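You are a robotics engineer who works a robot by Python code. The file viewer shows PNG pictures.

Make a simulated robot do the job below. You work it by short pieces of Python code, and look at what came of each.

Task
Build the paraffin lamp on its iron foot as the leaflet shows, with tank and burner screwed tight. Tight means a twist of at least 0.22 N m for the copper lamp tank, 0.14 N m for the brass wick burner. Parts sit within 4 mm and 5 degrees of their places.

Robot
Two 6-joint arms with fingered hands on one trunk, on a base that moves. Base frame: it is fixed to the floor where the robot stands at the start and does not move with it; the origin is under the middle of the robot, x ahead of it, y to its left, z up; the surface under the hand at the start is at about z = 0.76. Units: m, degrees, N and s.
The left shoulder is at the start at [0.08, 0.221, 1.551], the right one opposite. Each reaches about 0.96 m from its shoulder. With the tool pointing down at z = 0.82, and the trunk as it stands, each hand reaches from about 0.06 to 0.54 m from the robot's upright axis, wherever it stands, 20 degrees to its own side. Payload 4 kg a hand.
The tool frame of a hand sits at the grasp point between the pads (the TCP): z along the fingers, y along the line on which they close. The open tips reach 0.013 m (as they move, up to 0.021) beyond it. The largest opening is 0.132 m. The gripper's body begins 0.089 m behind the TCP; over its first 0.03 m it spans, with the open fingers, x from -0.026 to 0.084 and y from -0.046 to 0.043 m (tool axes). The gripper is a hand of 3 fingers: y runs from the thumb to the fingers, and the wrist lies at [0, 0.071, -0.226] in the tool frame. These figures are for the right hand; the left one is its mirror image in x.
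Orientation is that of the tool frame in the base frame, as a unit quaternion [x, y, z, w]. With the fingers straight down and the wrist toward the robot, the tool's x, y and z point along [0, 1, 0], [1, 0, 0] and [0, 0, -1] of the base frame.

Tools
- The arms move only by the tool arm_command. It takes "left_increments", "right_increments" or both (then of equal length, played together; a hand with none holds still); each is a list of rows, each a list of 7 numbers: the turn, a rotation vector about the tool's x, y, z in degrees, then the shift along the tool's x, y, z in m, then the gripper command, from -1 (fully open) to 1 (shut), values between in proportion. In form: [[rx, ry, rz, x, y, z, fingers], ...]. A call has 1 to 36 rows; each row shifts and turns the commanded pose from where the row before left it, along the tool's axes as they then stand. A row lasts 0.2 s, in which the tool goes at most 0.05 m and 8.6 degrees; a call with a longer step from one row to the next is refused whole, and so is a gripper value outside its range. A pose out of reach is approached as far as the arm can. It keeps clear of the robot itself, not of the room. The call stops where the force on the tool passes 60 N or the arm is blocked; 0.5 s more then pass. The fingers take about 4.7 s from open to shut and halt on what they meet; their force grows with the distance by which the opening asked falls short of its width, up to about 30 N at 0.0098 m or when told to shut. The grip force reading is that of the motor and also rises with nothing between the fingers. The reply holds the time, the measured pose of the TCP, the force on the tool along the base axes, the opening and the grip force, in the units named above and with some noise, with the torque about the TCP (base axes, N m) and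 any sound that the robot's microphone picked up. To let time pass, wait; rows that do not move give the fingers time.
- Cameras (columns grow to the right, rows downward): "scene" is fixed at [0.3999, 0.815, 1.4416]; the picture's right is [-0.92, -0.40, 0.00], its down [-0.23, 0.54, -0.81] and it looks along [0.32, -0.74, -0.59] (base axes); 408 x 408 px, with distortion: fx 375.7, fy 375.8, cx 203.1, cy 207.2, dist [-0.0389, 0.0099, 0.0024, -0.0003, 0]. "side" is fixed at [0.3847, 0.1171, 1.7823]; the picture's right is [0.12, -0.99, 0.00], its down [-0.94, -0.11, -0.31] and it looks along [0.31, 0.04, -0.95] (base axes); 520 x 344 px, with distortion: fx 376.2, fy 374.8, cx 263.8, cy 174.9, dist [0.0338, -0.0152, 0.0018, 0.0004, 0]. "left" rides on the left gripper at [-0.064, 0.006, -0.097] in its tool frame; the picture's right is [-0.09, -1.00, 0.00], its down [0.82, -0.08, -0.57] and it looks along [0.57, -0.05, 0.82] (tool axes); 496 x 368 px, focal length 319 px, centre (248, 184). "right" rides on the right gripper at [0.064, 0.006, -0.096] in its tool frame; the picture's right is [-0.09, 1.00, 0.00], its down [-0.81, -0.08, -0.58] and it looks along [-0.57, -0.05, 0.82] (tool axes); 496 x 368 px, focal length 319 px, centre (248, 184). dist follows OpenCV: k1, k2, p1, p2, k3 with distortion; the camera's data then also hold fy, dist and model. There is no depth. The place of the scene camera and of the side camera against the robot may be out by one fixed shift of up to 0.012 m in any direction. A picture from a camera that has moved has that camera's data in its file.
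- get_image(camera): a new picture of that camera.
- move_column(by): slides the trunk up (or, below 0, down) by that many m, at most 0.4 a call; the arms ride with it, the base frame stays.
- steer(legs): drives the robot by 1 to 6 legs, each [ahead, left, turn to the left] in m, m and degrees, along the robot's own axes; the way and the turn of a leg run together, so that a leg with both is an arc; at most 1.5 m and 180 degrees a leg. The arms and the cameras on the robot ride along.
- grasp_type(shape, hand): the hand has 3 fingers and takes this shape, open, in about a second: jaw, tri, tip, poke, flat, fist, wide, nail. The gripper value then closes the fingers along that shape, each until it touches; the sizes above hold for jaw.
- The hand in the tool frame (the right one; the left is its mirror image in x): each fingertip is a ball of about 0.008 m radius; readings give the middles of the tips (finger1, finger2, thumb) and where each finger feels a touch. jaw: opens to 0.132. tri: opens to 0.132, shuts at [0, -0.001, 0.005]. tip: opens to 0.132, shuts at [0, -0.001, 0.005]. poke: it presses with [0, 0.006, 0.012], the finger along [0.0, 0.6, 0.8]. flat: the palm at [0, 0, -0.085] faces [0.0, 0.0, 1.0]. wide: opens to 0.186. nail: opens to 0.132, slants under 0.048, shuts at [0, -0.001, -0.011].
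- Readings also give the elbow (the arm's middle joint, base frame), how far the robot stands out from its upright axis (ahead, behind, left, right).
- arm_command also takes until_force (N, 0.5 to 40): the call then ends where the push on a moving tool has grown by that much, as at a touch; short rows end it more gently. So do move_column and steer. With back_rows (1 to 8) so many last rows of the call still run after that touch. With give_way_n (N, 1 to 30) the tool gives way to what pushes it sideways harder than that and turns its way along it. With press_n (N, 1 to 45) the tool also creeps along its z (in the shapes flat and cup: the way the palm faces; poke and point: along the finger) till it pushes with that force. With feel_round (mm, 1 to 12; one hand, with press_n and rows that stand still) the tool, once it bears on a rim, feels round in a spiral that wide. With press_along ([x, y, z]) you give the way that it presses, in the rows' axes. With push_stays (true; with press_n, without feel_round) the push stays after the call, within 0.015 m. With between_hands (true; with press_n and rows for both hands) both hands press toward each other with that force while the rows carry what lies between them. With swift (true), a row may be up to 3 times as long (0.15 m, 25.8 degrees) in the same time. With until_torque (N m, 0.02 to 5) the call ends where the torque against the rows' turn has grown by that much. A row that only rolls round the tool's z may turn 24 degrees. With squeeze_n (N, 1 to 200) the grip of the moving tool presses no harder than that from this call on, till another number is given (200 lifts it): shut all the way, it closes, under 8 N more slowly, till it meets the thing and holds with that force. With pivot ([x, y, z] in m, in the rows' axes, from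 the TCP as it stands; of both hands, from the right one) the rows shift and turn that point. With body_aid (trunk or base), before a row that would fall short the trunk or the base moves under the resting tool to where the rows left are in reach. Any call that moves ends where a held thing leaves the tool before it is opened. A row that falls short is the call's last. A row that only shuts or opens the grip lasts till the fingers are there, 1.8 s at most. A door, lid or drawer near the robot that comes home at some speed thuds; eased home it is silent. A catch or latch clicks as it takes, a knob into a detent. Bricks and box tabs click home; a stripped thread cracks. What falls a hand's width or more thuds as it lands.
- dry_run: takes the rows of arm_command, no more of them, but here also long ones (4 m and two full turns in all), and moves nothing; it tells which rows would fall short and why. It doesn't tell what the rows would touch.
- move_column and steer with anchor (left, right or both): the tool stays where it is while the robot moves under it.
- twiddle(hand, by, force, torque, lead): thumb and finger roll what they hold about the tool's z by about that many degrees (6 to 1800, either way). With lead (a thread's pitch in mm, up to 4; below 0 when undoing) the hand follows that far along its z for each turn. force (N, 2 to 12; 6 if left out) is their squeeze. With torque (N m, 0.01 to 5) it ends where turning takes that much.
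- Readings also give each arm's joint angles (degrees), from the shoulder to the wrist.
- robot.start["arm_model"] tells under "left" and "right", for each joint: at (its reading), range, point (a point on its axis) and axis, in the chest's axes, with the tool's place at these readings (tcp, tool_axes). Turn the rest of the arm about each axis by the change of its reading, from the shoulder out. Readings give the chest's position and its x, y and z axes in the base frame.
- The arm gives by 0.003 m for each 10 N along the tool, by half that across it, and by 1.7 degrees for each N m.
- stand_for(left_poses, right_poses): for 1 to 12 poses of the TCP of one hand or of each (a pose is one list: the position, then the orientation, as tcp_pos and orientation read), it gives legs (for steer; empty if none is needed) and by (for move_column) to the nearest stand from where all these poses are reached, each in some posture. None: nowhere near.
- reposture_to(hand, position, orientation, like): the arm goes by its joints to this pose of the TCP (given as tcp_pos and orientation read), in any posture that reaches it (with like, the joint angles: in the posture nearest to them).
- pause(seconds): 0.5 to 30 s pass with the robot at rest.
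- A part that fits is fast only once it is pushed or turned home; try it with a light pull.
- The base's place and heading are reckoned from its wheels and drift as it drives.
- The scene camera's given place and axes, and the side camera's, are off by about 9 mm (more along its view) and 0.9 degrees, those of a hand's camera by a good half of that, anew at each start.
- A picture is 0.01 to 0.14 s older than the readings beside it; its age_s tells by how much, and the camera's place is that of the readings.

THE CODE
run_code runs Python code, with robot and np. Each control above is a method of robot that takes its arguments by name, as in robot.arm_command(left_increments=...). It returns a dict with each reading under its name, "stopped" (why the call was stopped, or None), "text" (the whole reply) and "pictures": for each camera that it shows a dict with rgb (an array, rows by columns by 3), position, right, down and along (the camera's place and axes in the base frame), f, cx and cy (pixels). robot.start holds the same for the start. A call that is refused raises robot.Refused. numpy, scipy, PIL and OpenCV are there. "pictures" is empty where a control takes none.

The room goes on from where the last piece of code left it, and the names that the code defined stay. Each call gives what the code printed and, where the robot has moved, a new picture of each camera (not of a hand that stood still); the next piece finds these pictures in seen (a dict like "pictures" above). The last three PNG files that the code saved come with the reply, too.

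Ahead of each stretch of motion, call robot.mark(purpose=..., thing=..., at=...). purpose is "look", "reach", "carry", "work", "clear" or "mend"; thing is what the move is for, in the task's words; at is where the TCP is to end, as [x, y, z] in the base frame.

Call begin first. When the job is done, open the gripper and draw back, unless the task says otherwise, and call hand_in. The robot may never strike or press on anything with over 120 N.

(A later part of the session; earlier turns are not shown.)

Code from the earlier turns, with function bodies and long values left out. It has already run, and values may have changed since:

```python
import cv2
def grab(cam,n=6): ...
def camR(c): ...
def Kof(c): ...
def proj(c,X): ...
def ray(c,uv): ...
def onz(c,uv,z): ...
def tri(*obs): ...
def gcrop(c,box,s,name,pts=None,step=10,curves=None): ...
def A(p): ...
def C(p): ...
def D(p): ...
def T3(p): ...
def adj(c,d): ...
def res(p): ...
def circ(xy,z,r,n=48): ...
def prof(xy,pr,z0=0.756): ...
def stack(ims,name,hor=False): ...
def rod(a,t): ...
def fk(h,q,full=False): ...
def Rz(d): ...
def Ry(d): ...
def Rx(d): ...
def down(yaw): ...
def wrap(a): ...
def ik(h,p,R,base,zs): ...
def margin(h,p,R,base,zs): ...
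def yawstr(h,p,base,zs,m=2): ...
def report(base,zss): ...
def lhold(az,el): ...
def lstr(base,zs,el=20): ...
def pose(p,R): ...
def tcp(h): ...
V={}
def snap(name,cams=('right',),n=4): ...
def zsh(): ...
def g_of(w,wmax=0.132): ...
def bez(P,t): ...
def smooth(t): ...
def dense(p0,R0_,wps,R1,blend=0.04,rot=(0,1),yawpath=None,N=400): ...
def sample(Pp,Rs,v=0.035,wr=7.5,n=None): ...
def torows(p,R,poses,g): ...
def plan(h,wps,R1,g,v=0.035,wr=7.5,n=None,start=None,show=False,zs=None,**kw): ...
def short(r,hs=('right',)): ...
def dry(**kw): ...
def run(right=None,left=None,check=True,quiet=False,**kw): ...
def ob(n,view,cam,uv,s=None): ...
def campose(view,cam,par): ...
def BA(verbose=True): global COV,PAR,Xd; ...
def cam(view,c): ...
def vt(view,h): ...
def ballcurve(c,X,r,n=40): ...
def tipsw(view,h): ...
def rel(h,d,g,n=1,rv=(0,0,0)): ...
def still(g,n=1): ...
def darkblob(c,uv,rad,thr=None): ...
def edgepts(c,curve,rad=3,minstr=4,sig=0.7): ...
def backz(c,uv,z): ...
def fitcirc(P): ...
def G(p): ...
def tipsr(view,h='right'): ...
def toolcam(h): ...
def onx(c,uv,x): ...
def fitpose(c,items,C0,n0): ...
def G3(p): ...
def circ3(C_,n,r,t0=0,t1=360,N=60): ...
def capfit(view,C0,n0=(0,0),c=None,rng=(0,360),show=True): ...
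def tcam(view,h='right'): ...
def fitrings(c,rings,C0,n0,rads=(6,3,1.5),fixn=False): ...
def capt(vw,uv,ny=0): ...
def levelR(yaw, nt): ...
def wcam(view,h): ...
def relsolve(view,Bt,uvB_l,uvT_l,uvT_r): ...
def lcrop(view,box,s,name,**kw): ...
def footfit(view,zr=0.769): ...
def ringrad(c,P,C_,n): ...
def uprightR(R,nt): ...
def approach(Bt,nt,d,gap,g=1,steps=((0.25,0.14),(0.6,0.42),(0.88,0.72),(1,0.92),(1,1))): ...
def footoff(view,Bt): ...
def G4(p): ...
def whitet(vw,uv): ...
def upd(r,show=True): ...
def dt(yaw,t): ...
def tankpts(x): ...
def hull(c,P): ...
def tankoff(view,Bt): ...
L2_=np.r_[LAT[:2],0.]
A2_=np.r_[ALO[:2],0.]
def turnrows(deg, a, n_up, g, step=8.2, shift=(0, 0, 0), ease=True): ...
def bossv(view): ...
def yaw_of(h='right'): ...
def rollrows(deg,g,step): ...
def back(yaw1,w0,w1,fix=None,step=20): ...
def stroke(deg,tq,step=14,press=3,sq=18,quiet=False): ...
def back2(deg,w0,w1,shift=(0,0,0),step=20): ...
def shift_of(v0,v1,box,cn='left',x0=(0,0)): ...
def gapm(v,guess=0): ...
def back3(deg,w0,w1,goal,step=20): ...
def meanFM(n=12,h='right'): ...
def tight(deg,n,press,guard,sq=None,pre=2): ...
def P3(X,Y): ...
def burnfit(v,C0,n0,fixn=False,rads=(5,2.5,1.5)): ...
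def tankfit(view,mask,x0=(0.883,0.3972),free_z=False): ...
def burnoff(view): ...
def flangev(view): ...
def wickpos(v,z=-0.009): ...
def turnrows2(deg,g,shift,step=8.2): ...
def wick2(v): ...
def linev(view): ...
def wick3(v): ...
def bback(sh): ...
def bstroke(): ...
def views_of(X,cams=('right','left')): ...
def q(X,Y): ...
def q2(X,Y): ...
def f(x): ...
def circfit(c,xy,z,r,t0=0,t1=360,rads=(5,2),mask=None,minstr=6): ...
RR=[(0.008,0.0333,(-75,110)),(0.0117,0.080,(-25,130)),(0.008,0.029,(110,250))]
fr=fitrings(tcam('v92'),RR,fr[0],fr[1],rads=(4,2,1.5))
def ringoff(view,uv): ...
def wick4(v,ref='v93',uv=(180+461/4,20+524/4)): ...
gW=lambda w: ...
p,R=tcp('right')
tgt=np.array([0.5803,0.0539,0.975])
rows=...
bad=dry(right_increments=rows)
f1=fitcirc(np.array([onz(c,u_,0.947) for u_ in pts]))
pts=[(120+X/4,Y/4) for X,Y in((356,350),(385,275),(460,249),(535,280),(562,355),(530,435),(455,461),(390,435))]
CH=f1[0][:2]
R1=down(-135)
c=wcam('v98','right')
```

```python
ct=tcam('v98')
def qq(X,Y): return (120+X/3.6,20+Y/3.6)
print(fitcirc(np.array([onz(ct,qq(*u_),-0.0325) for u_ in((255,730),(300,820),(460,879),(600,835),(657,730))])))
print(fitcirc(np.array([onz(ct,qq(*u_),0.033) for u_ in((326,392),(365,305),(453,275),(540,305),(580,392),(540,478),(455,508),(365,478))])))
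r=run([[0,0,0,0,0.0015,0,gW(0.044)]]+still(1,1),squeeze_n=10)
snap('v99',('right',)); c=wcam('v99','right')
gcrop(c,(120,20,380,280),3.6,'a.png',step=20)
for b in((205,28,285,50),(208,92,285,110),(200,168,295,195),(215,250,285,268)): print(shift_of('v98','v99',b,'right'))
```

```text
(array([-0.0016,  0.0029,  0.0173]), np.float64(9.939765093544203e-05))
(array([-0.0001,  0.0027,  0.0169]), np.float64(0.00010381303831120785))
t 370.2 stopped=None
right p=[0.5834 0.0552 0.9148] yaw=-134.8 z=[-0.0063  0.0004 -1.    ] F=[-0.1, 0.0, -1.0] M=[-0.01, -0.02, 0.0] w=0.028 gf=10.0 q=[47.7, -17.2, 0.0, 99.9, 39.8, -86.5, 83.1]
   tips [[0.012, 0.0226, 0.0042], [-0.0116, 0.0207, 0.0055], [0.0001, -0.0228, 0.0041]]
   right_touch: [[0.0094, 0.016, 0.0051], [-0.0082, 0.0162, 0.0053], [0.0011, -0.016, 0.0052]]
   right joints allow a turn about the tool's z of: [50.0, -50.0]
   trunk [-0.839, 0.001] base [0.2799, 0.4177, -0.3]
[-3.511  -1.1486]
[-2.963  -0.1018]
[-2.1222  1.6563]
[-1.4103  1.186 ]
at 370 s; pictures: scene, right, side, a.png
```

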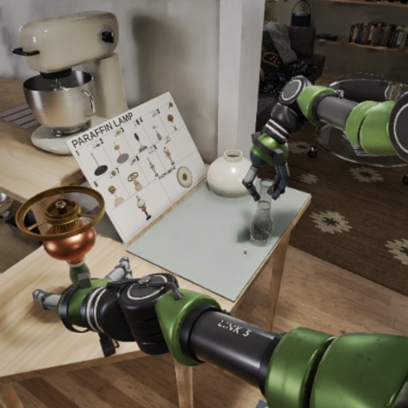

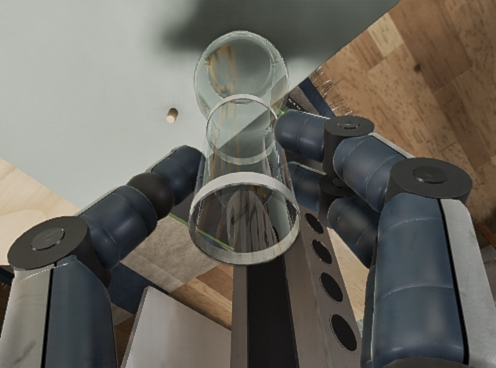

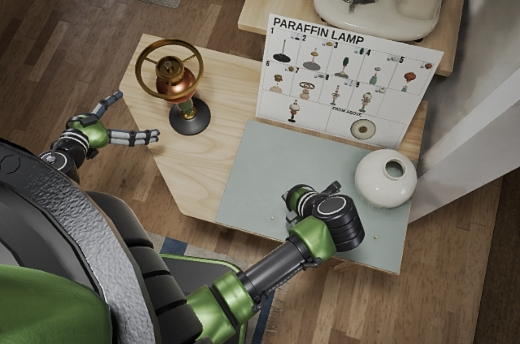

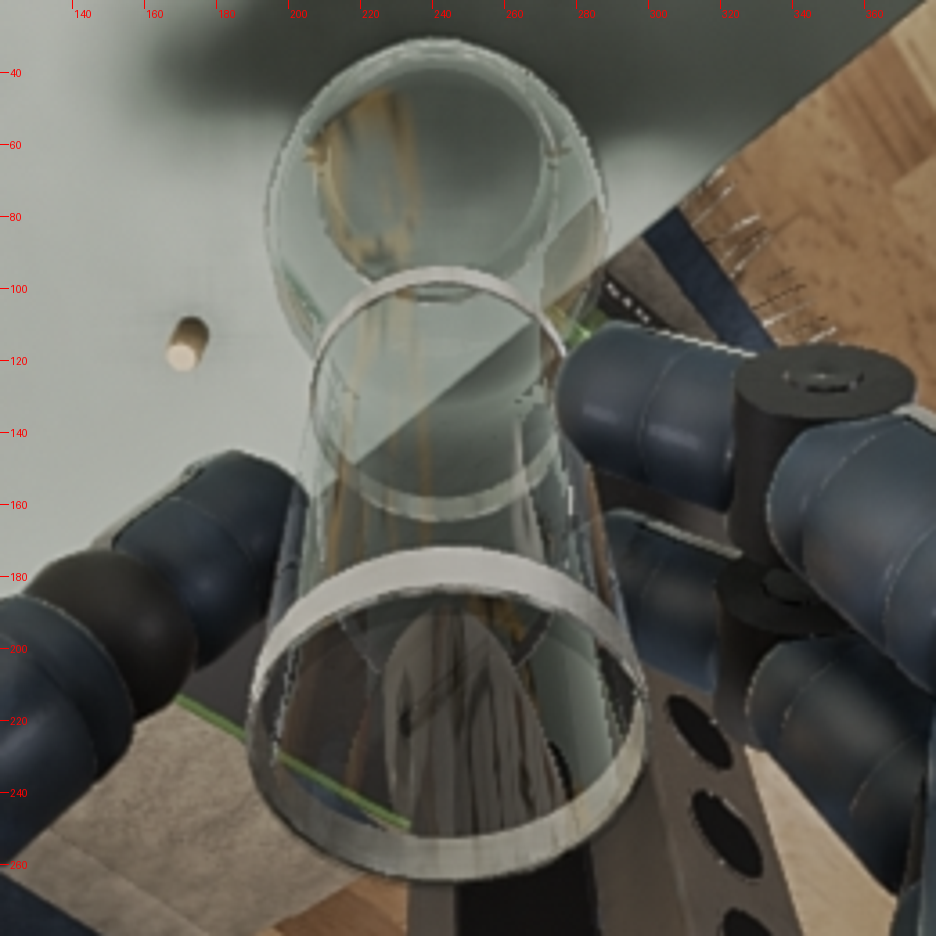

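```python
p98,R98=vt('v98','right'); n98=R98.T@[0,0,1]; T98=np.array([-0.0011,0.0028,-0.0325]); U98=T98-0.147*n98
def chimpose(v,guess=(-3,-1)):
    ct=tcam(v); st=(shift_of('v98',v,(200,168,295,195),'right',x0=(-2,1.5))); sm=shift_of('v98',v,(215,92,278,106),'right',x0=(-3,0)); sb=shift_of('v98',v,(205,28,285,50),'right',x0=guess)
    out=[]
    for X,s,off in((T98,st,0.016),(T98-0.0655*n98,sm,0.016),(U98,sb,0.027)):
        X1=X+[off,0,0]; out.append(X+onz(ct,proj(ct,[X1])[0]+s,X1[2])-X1)
    return out,(st,sm,sb)
o,s_=chimpose('v99'); print(o,n98)
nC=(o[0]-o[2]); nC/=np.linalg.norm(nC); BtC=o[0]-0.180*nC; print(nC,BtC)
AX=np.array([0.8833,0.3963])
R1=levelR(-130,nC); tgt=np.r_[AX,1.040]-R1@BtC; p,R=tcp('right')
rows=plan('right',[p+[0,0,0.10],(0.73,0.22,1.19),tgt+[-0.015,-0.017,0.014],tgt],R1,1,v=0.032,blend=0.06,rot=(0.4,1),show=True)
bad=dry(right_increments=rows); print(len(rows),tgt,bad)
if not bad:
    robot.mark(purpose="carry",thing="glass chimney",at=[0.883,0.397,1.154])
    r=run(rows)
    snap('v100',('right','left','scene'))
    print(chimpose('v100'))
    c=wcam('v100','right')
    gcrop(c,(150,0,330,170),5,'a.png',step=20,curves=[circ(AX,1.020,0.0257),circ(AX,1.028,0.0078)])
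    lcrop('v100',(170,230,340,368),5.5,'b.png')
```

```text
[array([-0.0016,  0.0021, -0.0325]), array([-0.0006,  0.0012,  0.033 ]), array([0.0005, 0.    , 0.1145])] [-0.0048  0.0041 -1.    ]
[-0.0143  0.0143 -0.9998] [ 0.001  -0.0004  0.1475]
[0.5834 0.0552 0.9255] [ 48. -18. 102.  40. -88.  84.]
[0.5834 0.0552 0.9468] [ 48. -18. 106.  40. -91.  86.]
[0.5847 0.0567 0.9786] [ 47. -19. 112.  40. -95.  90.]
[0.5912 0.064  1.009 ] [ 45. -19. 117.  40. -97.  95.]
[0.6029 0.0772 1.0355] [ 41. -19. 121.  40. -98. 101.]
[0.6187 0.0948 1.0569] [ 36. -18. 125.  40. -98. 107.]
[0.6353 0.1135 1.0768] [ 31. -17. 127.  39. -97. 114.]
[0.6519 0.1322 1.0967] [ 25. -15. 129.  38. -97. 120.]
[0.6686 0.151  1.1166] [ 20. -12. 130.  36. -98. 126.]
[0.6852 0.1697 1.1365] [ 16.  -9. 131.  35. -99. 131.]
[0.7019 0.1884 1.1563] [  11.   -6.  132.   33. -100.  136.]
[0.7198 0.2087 1.1732] [   7.   -2.  131.   32. -101.  140.]
[0.7394 0.2308 1.1853] [   3.    2.  129.   30. -102.  144.]
[0.7601 0.2543 1.1919] [  -1.    5.  126.   28. -101.  147.]
[0.7811 0.2782 1.1942] [ -4.   9. 122.  27. -99. 148.]
[0.8022 0.3022 1.1959] [ -8.  12. 118.  25. -98. 150.]
[0.8232 0.3262 1.1976] [-10.  15. 114.  24. -96. 151.]
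[0.8443 0.3502 1.1989] [-13.  19. 109.  23. -94. 152.]
[0.8653 0.3742 1.1972] [-15.  22. 103.  22. -92. 153.]
[0.879  0.3898 1.1923] [-16.  24.  99.  21. -89. 153.]
[0.8853 0.3968 1.1875] [-17.  25.  97.  21. -88. 153.]
21 [0.8853 0.3968 1.1875] {}
t 375.0 stopped=None
right p=[0.8848 0.3976 1.1889] yaw=-130.2 z=[-0.0185 -0.0039 -0.9998] F=[0.1, -0.1, 0.0] M=[-0.03, -0.03, 0.0] w=0.0279 gf=10.2 q=[-17.0, 25.0, 0.0, 97.1, 20.6, -88.0, 152.8]
   tips [[0.012, 0.0226, 0.0042], [-0.0116, 0.0207, 0.0055], [0.0001, -0.0228, 0.0041]]
   right_touch: [[0.0089, 0.0159, 0.0046], [-0.0084, 0.0164, 0.004], [0.0014, -0.0163, 0.0041]]
   right joints allow a turn about the tool's z of: [20.0, -60.0]
   trunk [-0.839, 0.001] base [0.2799, 0.4177, -0.3]
([array([-0.0015,  0.0022, -0.0325]), array([-0.0003,  0.0006,  0.033 ]), array([0.0007, 0.002 , 0.1145])], (array([-1.8419,  1.278 ]), array([-4.4648, -0.717 ]), array([-0.4278, -1.8247])))
at 375 s; pictures: scene, right, side, a.png, b.png
```

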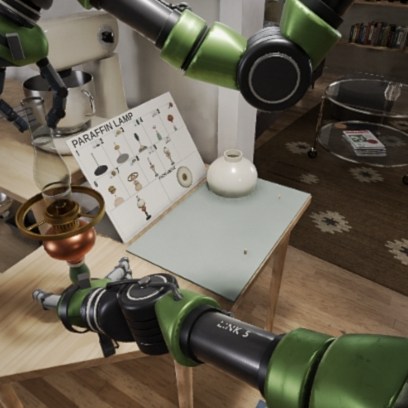

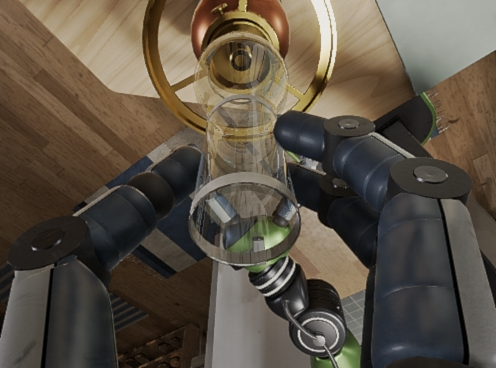

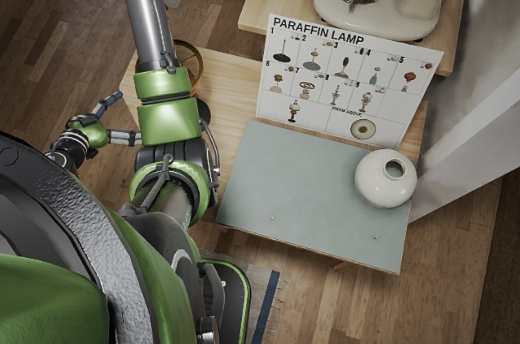

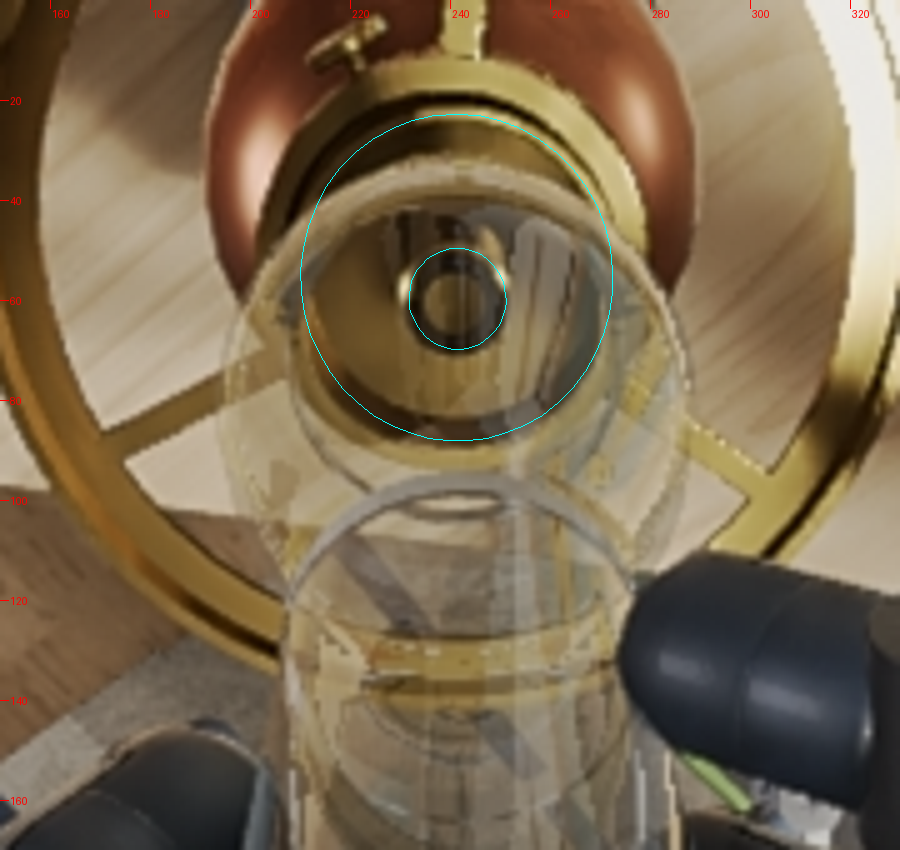

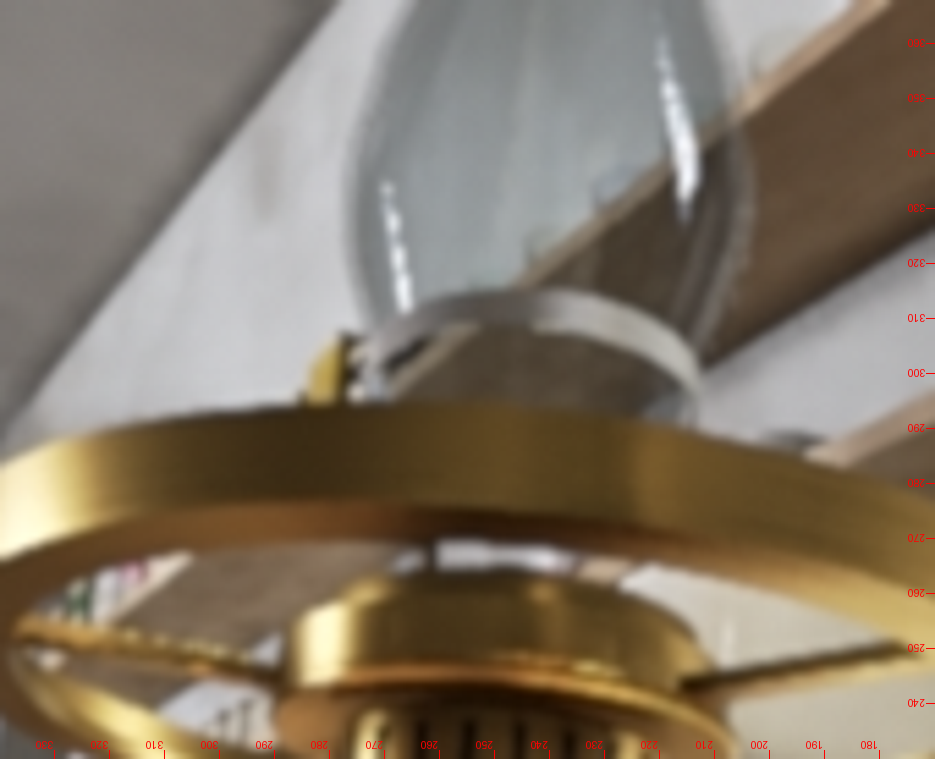

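```python
def leftlat(view,uv):
    c=wcam(view,'left'); o=np.asarray(c['position']); X=onz(c,uv,o[2]+0.1); d=X-o; t=((np.r_[AX,0]-o)@A2_)/(d@A2_); X=o+t*d; return round((X-np.r_[AX,0])@L2_*1000,2),round(X[2],4)
print('hub',leftlat('v100',(249.3,242.5)),'chim foot',leftlat('v100',(242.9,296.2)),'bulge',leftlat('v100',(240.0,330.7)),'gallery',leftlat('v94',(320-512/7,310-420/7)),'bead',leftlat('v69',(400-418/3,300-660/3)),'collar',leftlat('v72',(251,202)))
def chimoff(view,uv):
    c=wcam(view,'right'); p,R=vt(view,'right'); B=p+R@BtC; W=onz(c,uv,1.027); d=W-B
    print('B',B,'axis',R@nC,'wick',W,'LAT %.2f ALO %.2f'%(d@L2_*1e3,d@A2_*1e3),'gap',B[2]-1.019); return d
d=chimoff('v100',(150+456/5,304/5))
ct=tcam('v100'); gcrop(ct,(180,10,300,120),7,'a.png',curves=[circ3(BtC,nC,0.0238),circ3(BtC+0.033*nC,nC,0.0305)])
ct=tcam('v99'); gcrop(ct,(180,10,300,120),7,'b.png',curves=[circ3(BtC,nC,0.0238),circ3(BtC+0.033*nC,nC,0.0305)])
```

```text
hub (np.float64(3.81), np.float64(1.0144)) chim foot (np.float64(2.53), np.float64(1.0601)) bulge (np.float64(2.68), np.float64(1.0903)) gallery (np.float64(3.1), np.float64(1.0202)) bead (np.float64(-0.28), np.float64(0.8867)) collar (np.float64(1.06), np.float64(0.9802))
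B [0.8831 0.3967 1.0414] axis [-0.0017  0.0022  1.    ] wick [0.8828 0.3971 1.027 ] LAT 0.13 ALO -0.45 gap 0.02244542309712627
at 375 s; pictures: a.png, b.png
```

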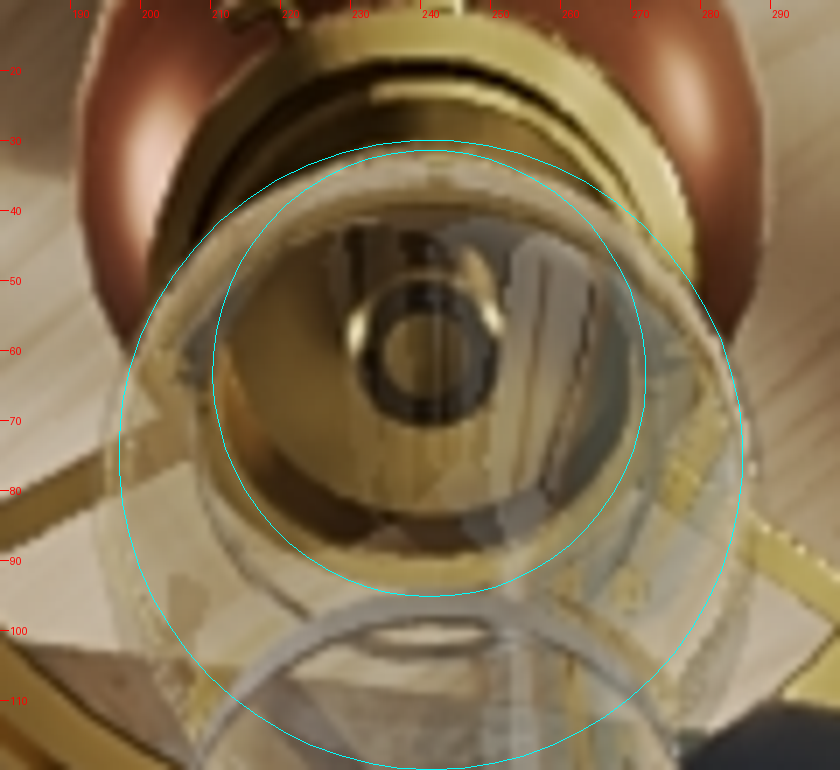

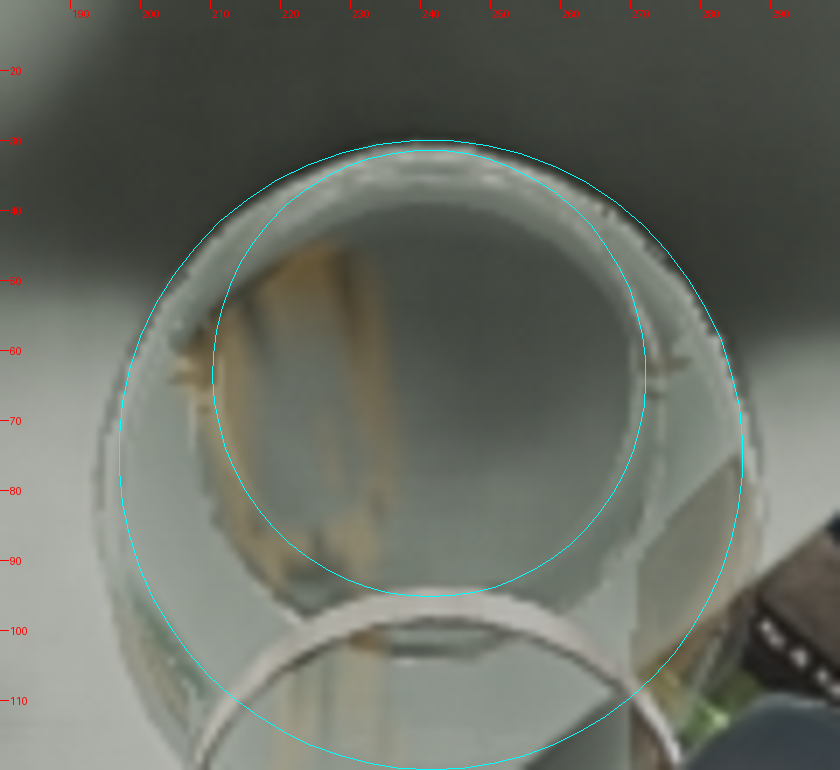

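```python
r=run(plan('right',[tcp('right')[0]+0.0005*L2_+[0,0,-0.0195]],tcp('right')[1],1,v=0.008))
snap('v101',('right','left'))
ct=tcam('v101'); gcrop(ct,(180,10,300,120),7,'a.png',curves=[circ3(BtC,nC,0.0238)])
lcrop('v101',(170,230,340,368),5.5,'b.png')
def wick5(v,ref='v100',uv=(241.2,60.8)):
    u0,v0=int(uv[0]),int(uv[1]); T=V[ref]['right']['rgb'][v0-11:v0+11,u0-12:u0+12]; I=V[v]['right']['rgb'][v0-26:v0+26,u0-27:u0+27]
    m=cv2.matchTemplate(I,T,cv2.TM_CCOEFF_NORMED); j,i=np.unravel_index(m.argmax(),m.shape)
    s=shift_of(ref,v,(u0-11,v0-10,u0+11,v0+10),'right',x0=(i-15,j-15)); return np.array(uv)+s
w=wick5('v101'); print(w); d=chimoff('v101',w)
```

```text
t 376.3 stopped=None
right p=[0.8851 0.3987 1.1676] yaw=-130.3 z=[-0.0159 -0.0027 -0.9999] F=[0.2, 0.2, -0.9] M=[-0.01, 0.01, 0.02] w=0.0279 gf=10.3 q=[-17.1, 23.8, 0.0, 95.4, 20.6, -85.1, 151.8]
   tips [[0.012, 0.0226, 0.0042], [-0.0116, 0.0207, 0.0055], [0.0001, -0.0228, 0.0041]]
   right_touch: [[0.0086, 0.0159, 0.005], [-0.0074, 0.0158, 0.0045], [0.0007, -0.0162, 0.0035]]
   right joints allow a turn about the tool's z of: [20.0, -60.0]
   trunk [-0.839, 0.001] base [0.2799, 0.4177, -0.3]
[242.9398  67.1714]
B [0.8838 0.398  1.0201] axis [-0.0043  0.001   1.    ] wick [0.8832 0.397  1.027 ] LAT -1.14 ALO 0.30 gap 0.0011406121478014786
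at 376 s; pictures: scene, right, side, a.png, b.png
```

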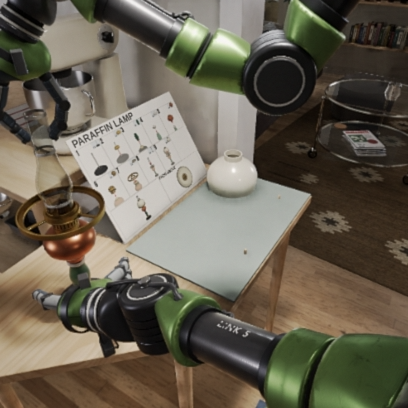

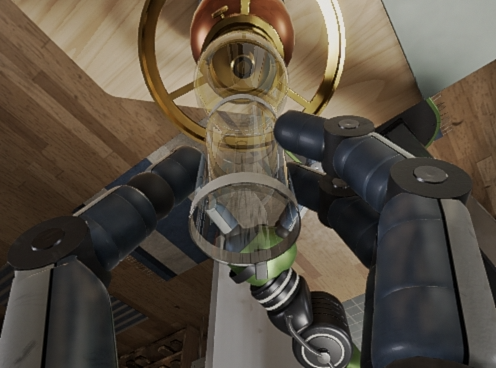

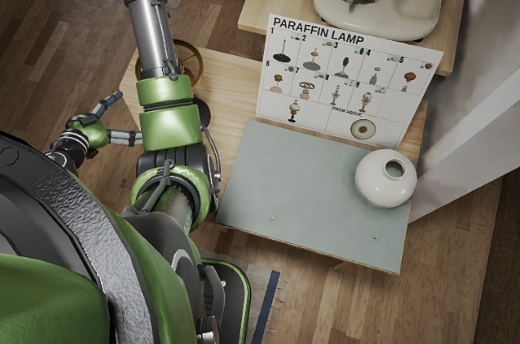

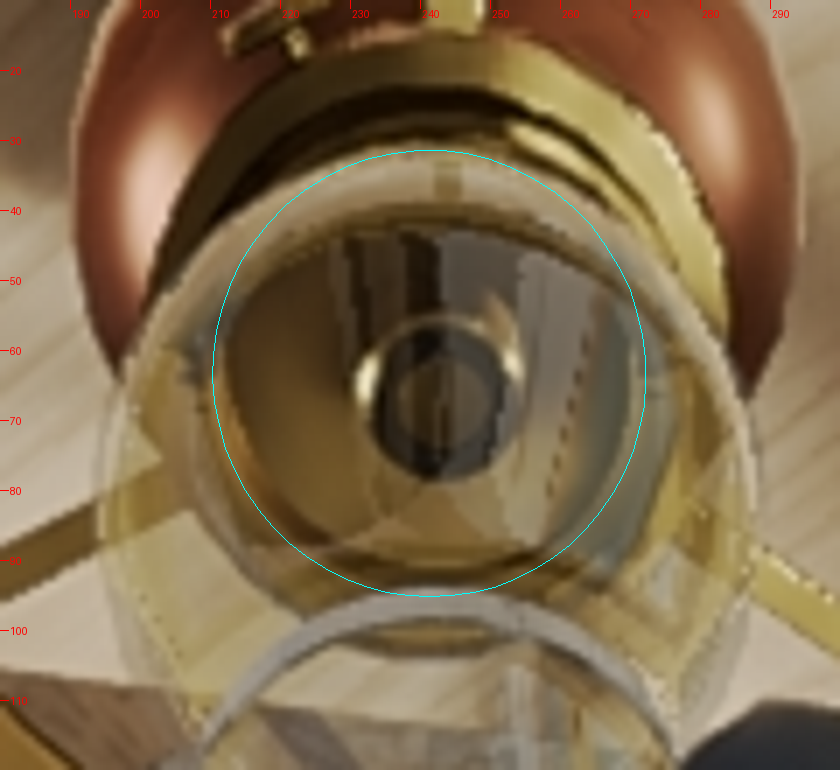

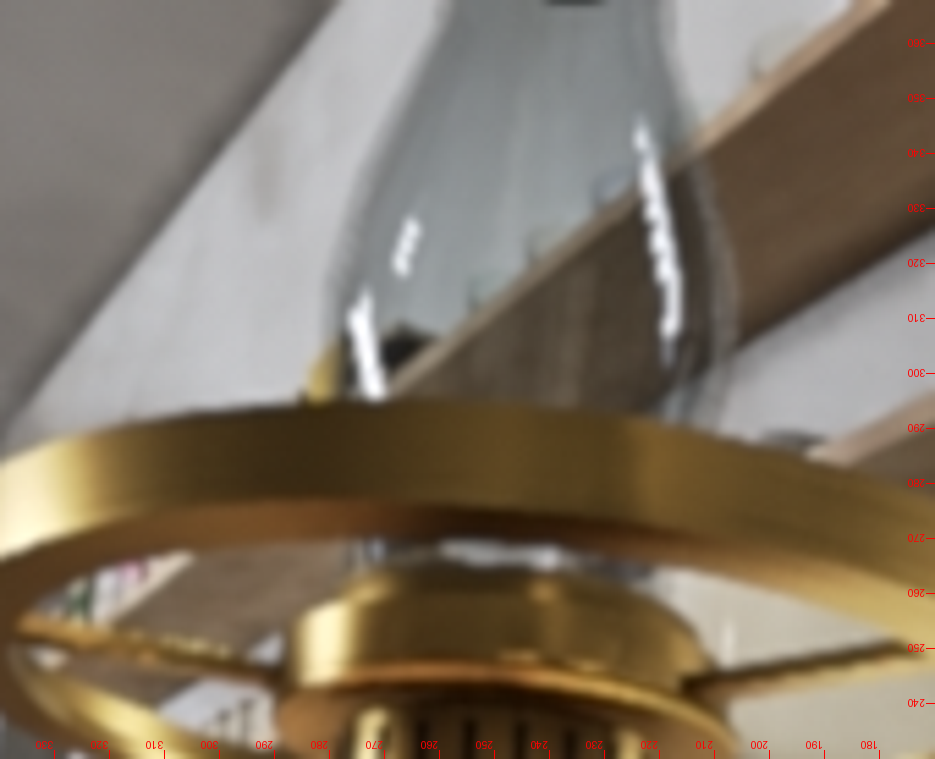

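```python
rows=rel('right',-0.0006*L2_+0.0002*A2_+[0,0,-0.0005],1)+rel('right',[0,0,-0.0145],1,n=7)
r=run(rows,until_force=3)
snap('v102',('right','left'))
ct=tcam('v102'); gcrop(ct,(180,10,300,120),7,'a.png',curves=[circ3(BtC,nC,0.0238)])
lcrop('v102',(170,230,340,368),5.5,'b.png')
w=wick5('v102','v101',(242.9,67.2)); print(w); d=chimoff('v102',w)
```

```text
t 377.9 stopped=stopped in row 5 (right hand): the force on the tool changed by as much as was asked; the commanded pose now lies on the row's line, as far along as the tool got
right p=[0.8841 0.3997 1.1654] yaw=-130.3 z=[-0.0159 -0.0027 -0.9999] F=[-0.3, 0.0, 0.6] M=[-0.03, 0.03, 0.01] w=0.0282 gf=10.1 q=[-17.2, 23.6, 0.0, 95.0, 20.6, -84.6, 151.7]
   tips [[0.012, 0.0226, 0.0042], [-0.0116, 0.0207, 0.0055], [0.0001, -0.0212, 0.003]]
   right_touch: [[0.0087, 0.0167, 0.0052], [-0.0074, 0.0166, 0.0056], [0.0013, -0.0161, 0.0041]]
   right joints allow a turn about the tool's z of: [20.0, -60.0]
   stopped in row 5 (right hand): the force on the tool changed by as much as was asked; the commanded pose now lies on the row's line, as far along as the tool got
   trunk [-0.839, 0.001] base [0.2799, 0.4177, -0.3]
[243.8884  67.6347]
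B [0.8828 0.399  1.0179] axis [-0.0043  0.001   1.    ] wick [0.8819 0.3973 1.027 ] LAT -1.85 ALO 0.52 gap -0.0010593878521985012
at 378 s; pictures: scene, right, side, a.png, b.png
```

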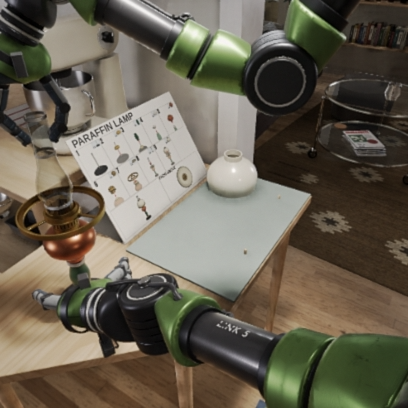

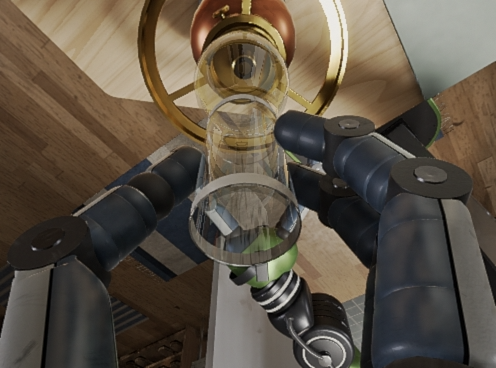

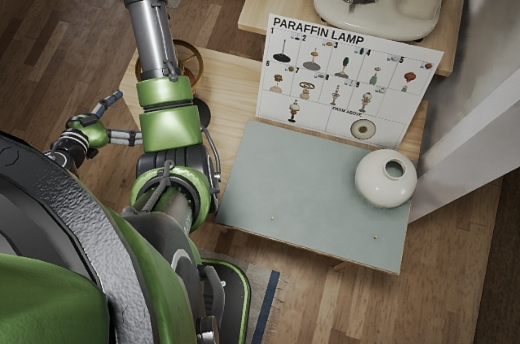

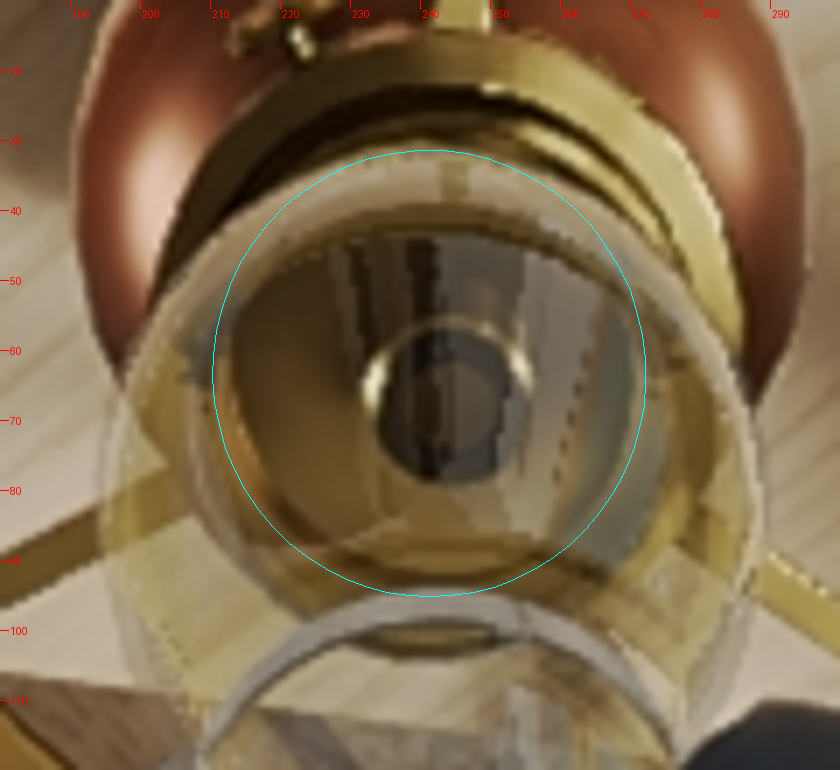

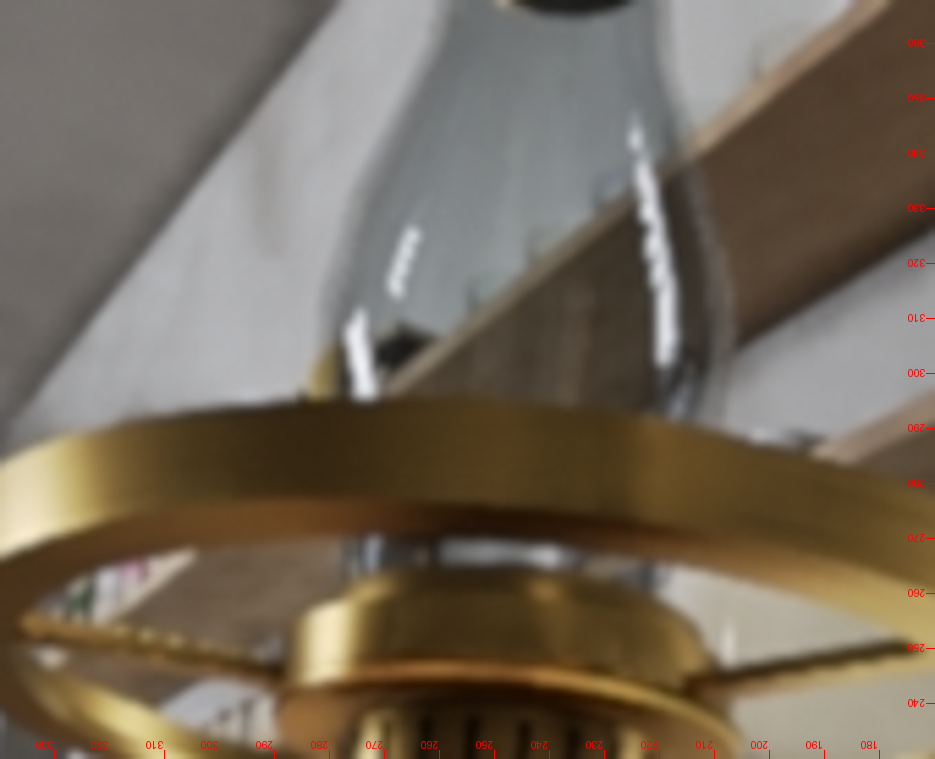

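```python
r=run(rel('right',-0.0016*L2_+0.0007*A2_+[0,0,0.0012],1,n=2))
snap('v103',('right','left'))
ct=tcam('v103'); gcrop(ct,(180,10,300,120),7,'a.png',curves=[circ3(BtC,nC,0.0238)])
w=wick5('v103','v101',(242.9,67.2)); print(w); d=chimoff('v103',w)
```

```text
t 378.9 stopped=None
right p=[0.8825 0.3974 1.1667] yaw=-130.3 z=[-0.0159 -0.0027 -0.9999] F=[-0.7, -0.4, -1.7] M=[-0.01, 0.06, -0.05] w=0.0282 gf=9.9 q=[-17.1, 23.3, 0.0, 95.8, 20.6, -85.0, 151.8]
   tips [[0.012, 0.0226, 0.0042], [-0.0116, 0.0207, 0.0055], [0.0001, -0.0212, 0.003]]
   right_touch: [[0.0097, 0.0169, 0.0052], [-0.0071, 0.0164, 0.0053], [0.0012, -0.0163, 0.0039]]
   right joints allow a turn about the tool's z of: [20.0, -60.0]
   trunk [-0.839, 0.001] base [0.2799, 0.4177, -0.3]
[240.1173  65.8119]
B [0.8812 0.3967 1.0192] axis [-0.0043  0.001   1.    ] wick [0.883  0.3962 1.027 ] LAT 0.87 ALO 1.68 gap 0.0002406121478015777
at 379 s; pictures: scene, side, a.png
```

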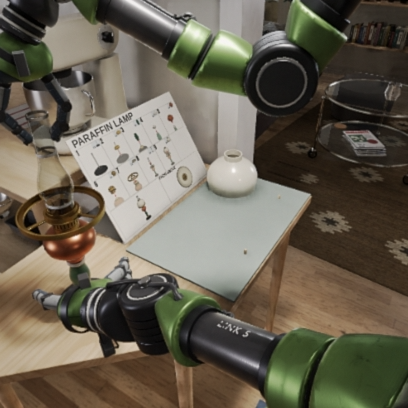

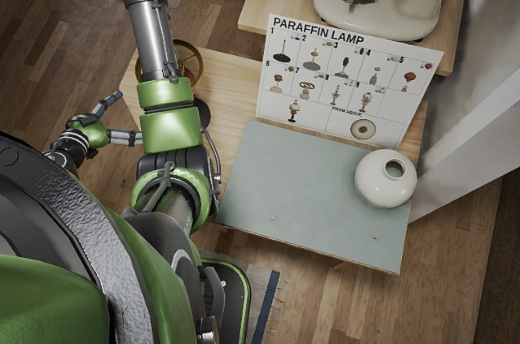

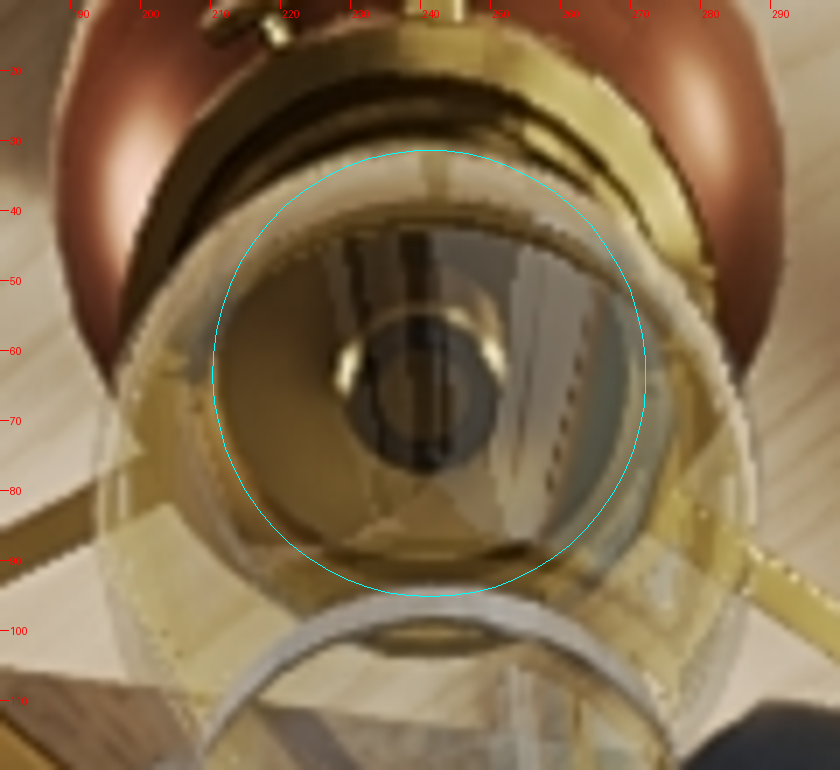

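```python
r=run(rel('right',0.0005*L2_+0.0014*A2_,1,n=2))
snap('v104',('right','left'))
ct=tcam('v104'); gcrop(ct,(180,10,300,120),7,'a.png',curves=[circ3(BtC,nC,0.0238)])
w=wick5('v104','v101',(242.9,67.2)); print(w); d=chimoff('v104',w)
if np.hypot(d[0],d[1])<0.0008:
    r=run(rel('right',[0,0,-0.0145],1,n=7),until_force=3)
    snap('v105',('right','left'))
    ct=tcam('v105'); gcrop(ct,(180,10,300,120),7,'b.png',curves=[circ3(BtC,nC,0.0238)])
    w=wick5('v105','v101',(242.9,67.2)); print(w); d=chimoff('v105',w)
```

```text
t 379.6 stopped=None
right p=[0.8857 0.3973 1.1669] yaw=-130.3 z=[-0.0159 -0.0027 -0.9999] F=[0.1, 1.0, -1.5] M=[-0.01, -0.01, -0.01] w=0.0282 gf=10.2 q=[-17.0, 23.6, 0.0, 95.4, 20.7, -85.0, 151.7]
   tips [[0.012, 0.0226, 0.0042], [-0.0116, 0.0207, 0.0055], [0.0001, -0.0212, 0.003]]
   right_touch: [[0.0091, 0.0172, 0.0052], [-0.0083, 0.0163, 0.0043], [0.001, -0.0159, 0.0039]]
   right joints allow a turn about the tool's z of: [20.0, -60.0]
   trunk [-0.839, 0.001] base [0.2799, 0.4177, -0.3]
[241.7259  68.214 ]
B [0.8844 0.3966 1.0194] axis [-0.0043  0.001   1.    ] wick [0.8841 0.3966 1.027 ] LAT -0.19 ALO -0.20 gap 0.00044061214780155566
t 380.8 stopped=stopped in row 3 (right hand): the force on the tool changed by as much as was asked; the commanded pose now lies on the row's line, as far along as the tool got
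right p=[0.8867 0.3973 1.1643] yaw=-130.3 z=[-0.0159 -0.0027 -0.9999] F=[0.3, 0.6, 0.8] M=[0.02, 0.01, 0.02] w=0.0282 gf=9.3 q=[-17.0, 23.6, 0.0, 95.1, 20.7, -84.7, 151.5]
   tips [[0.012, 0.0226, 0.0042], [-0.0116, 0.0207, 0.0055], [0.0001, -0.0212, 0.003]]
   right_touch: [[0.0085, 0.0172, 0.005], [-0.0081, 0.0156, 0.0049], [0.0011, -0.0154, 0.0039]]
   right joints allow a turn about the tool's z of: [20.0, -60.0]
   stopped in row 3 (right hand): the force on the tool changed by as much as was asked; the commanded pose now lies on the row's line, as far along as the tool got
   trunk [-0.839, 0.001] base [0.2799, 0.4177, -0.3]
[242.4862  69.6705]
B [0.8854 0.3966 1.0168] axis [-0.0043  0.001   1.    ] wick [0.8845 0.3965 1.027 ] LAT -0.72 ALO -0.58 gap -0.002159387852198602
at 381 s; pictures: scene, right, side, a.png, b.png
```

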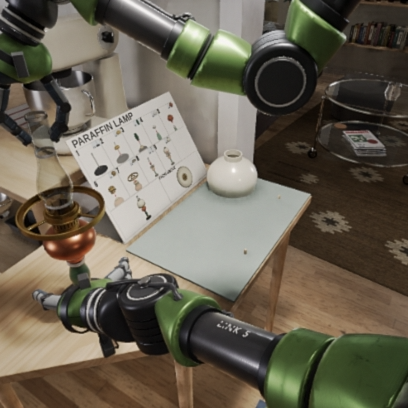

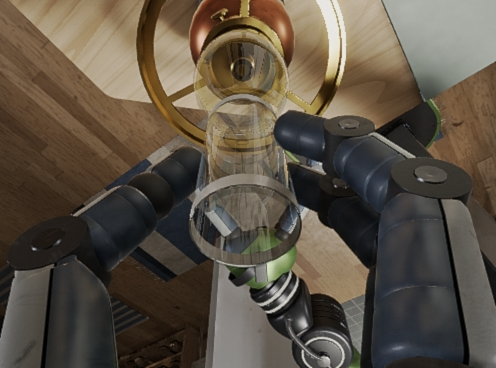

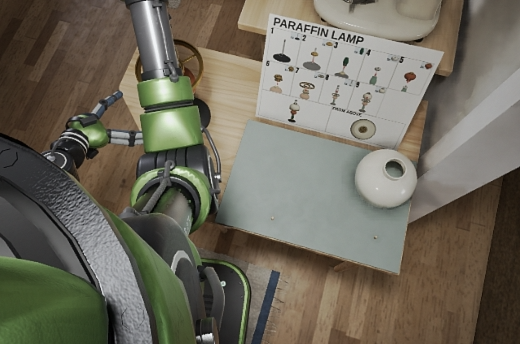

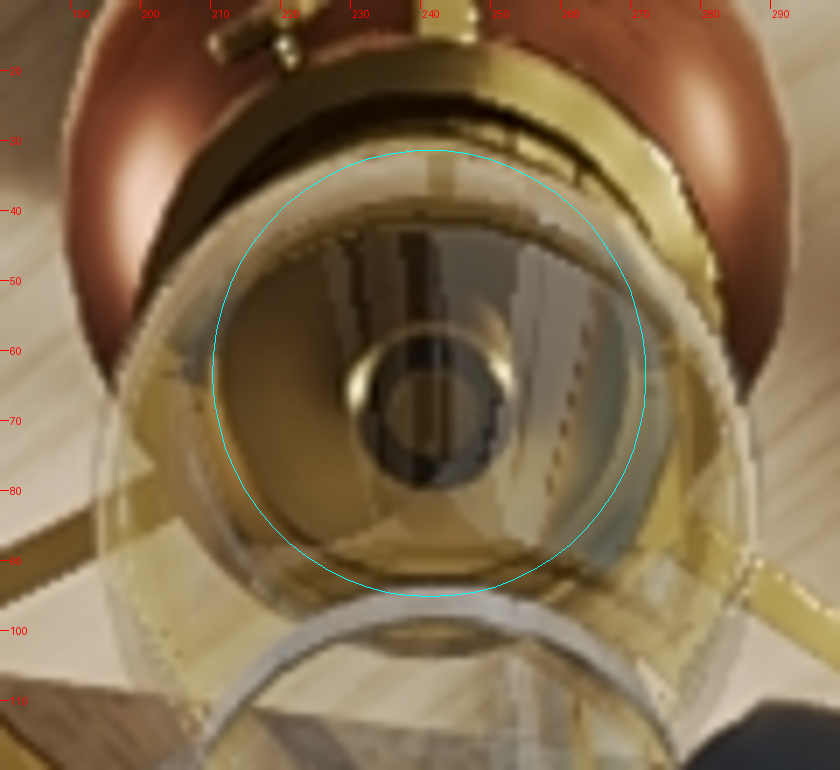

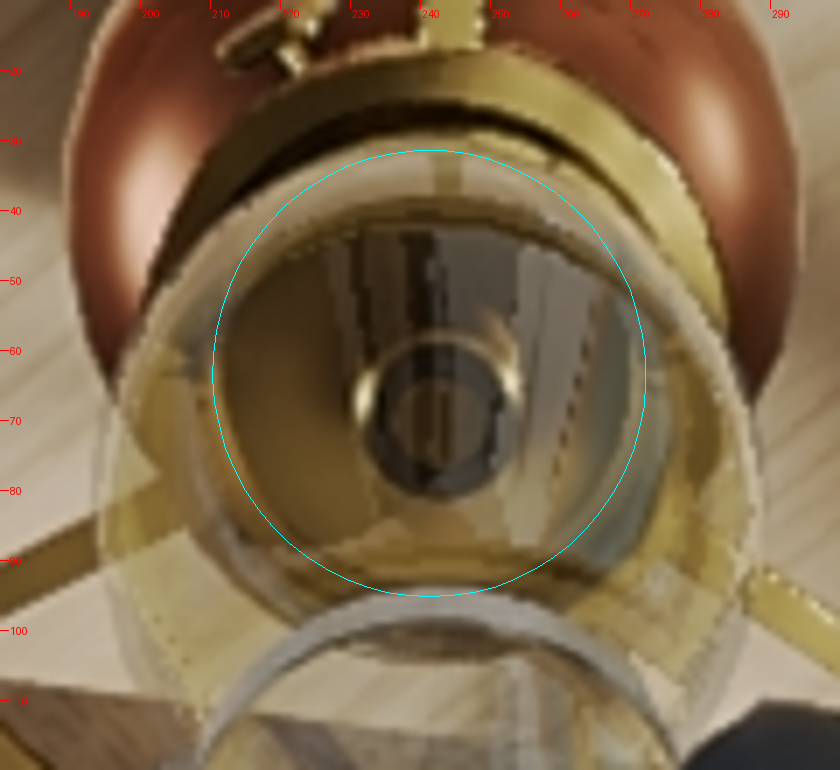

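```python
snap('v105',('right','left','scene'),8)
p,R=tcp('right'); up=R.T@[0,0,1]
ct=tcam('v105'); Wt=R.T@(onz(wcam('v105','right'),(242.5,69.9),1.027)-p); print(Wt)
im0=ct['rgb'].copy()
gcrop(ct,(190,12,295,112),9,'a.png',curves=[circ3(Wt-0.008*up,up,0.0277),circ3(Wt-0.0135*up,up,0.0333),circ3(Wt,up,0.0078)])
ct9=tcam('v99'); ct9['rgb']=np.clip((ct9['rgb'].astype(float)-70)*2.3,0,255).astype(np.uint8)
gcrop(ct9,(190,12,295,112),9,'b.png',curves=[circ3(BtC+0.018*nC,nC,0.0238)])
lcrop('v105',(200,240,300,290),10,'c.png')
```

```text
[0.0001 0.0004 0.1373]
at 381 s; pictures: a.png, b.png, c.png
```

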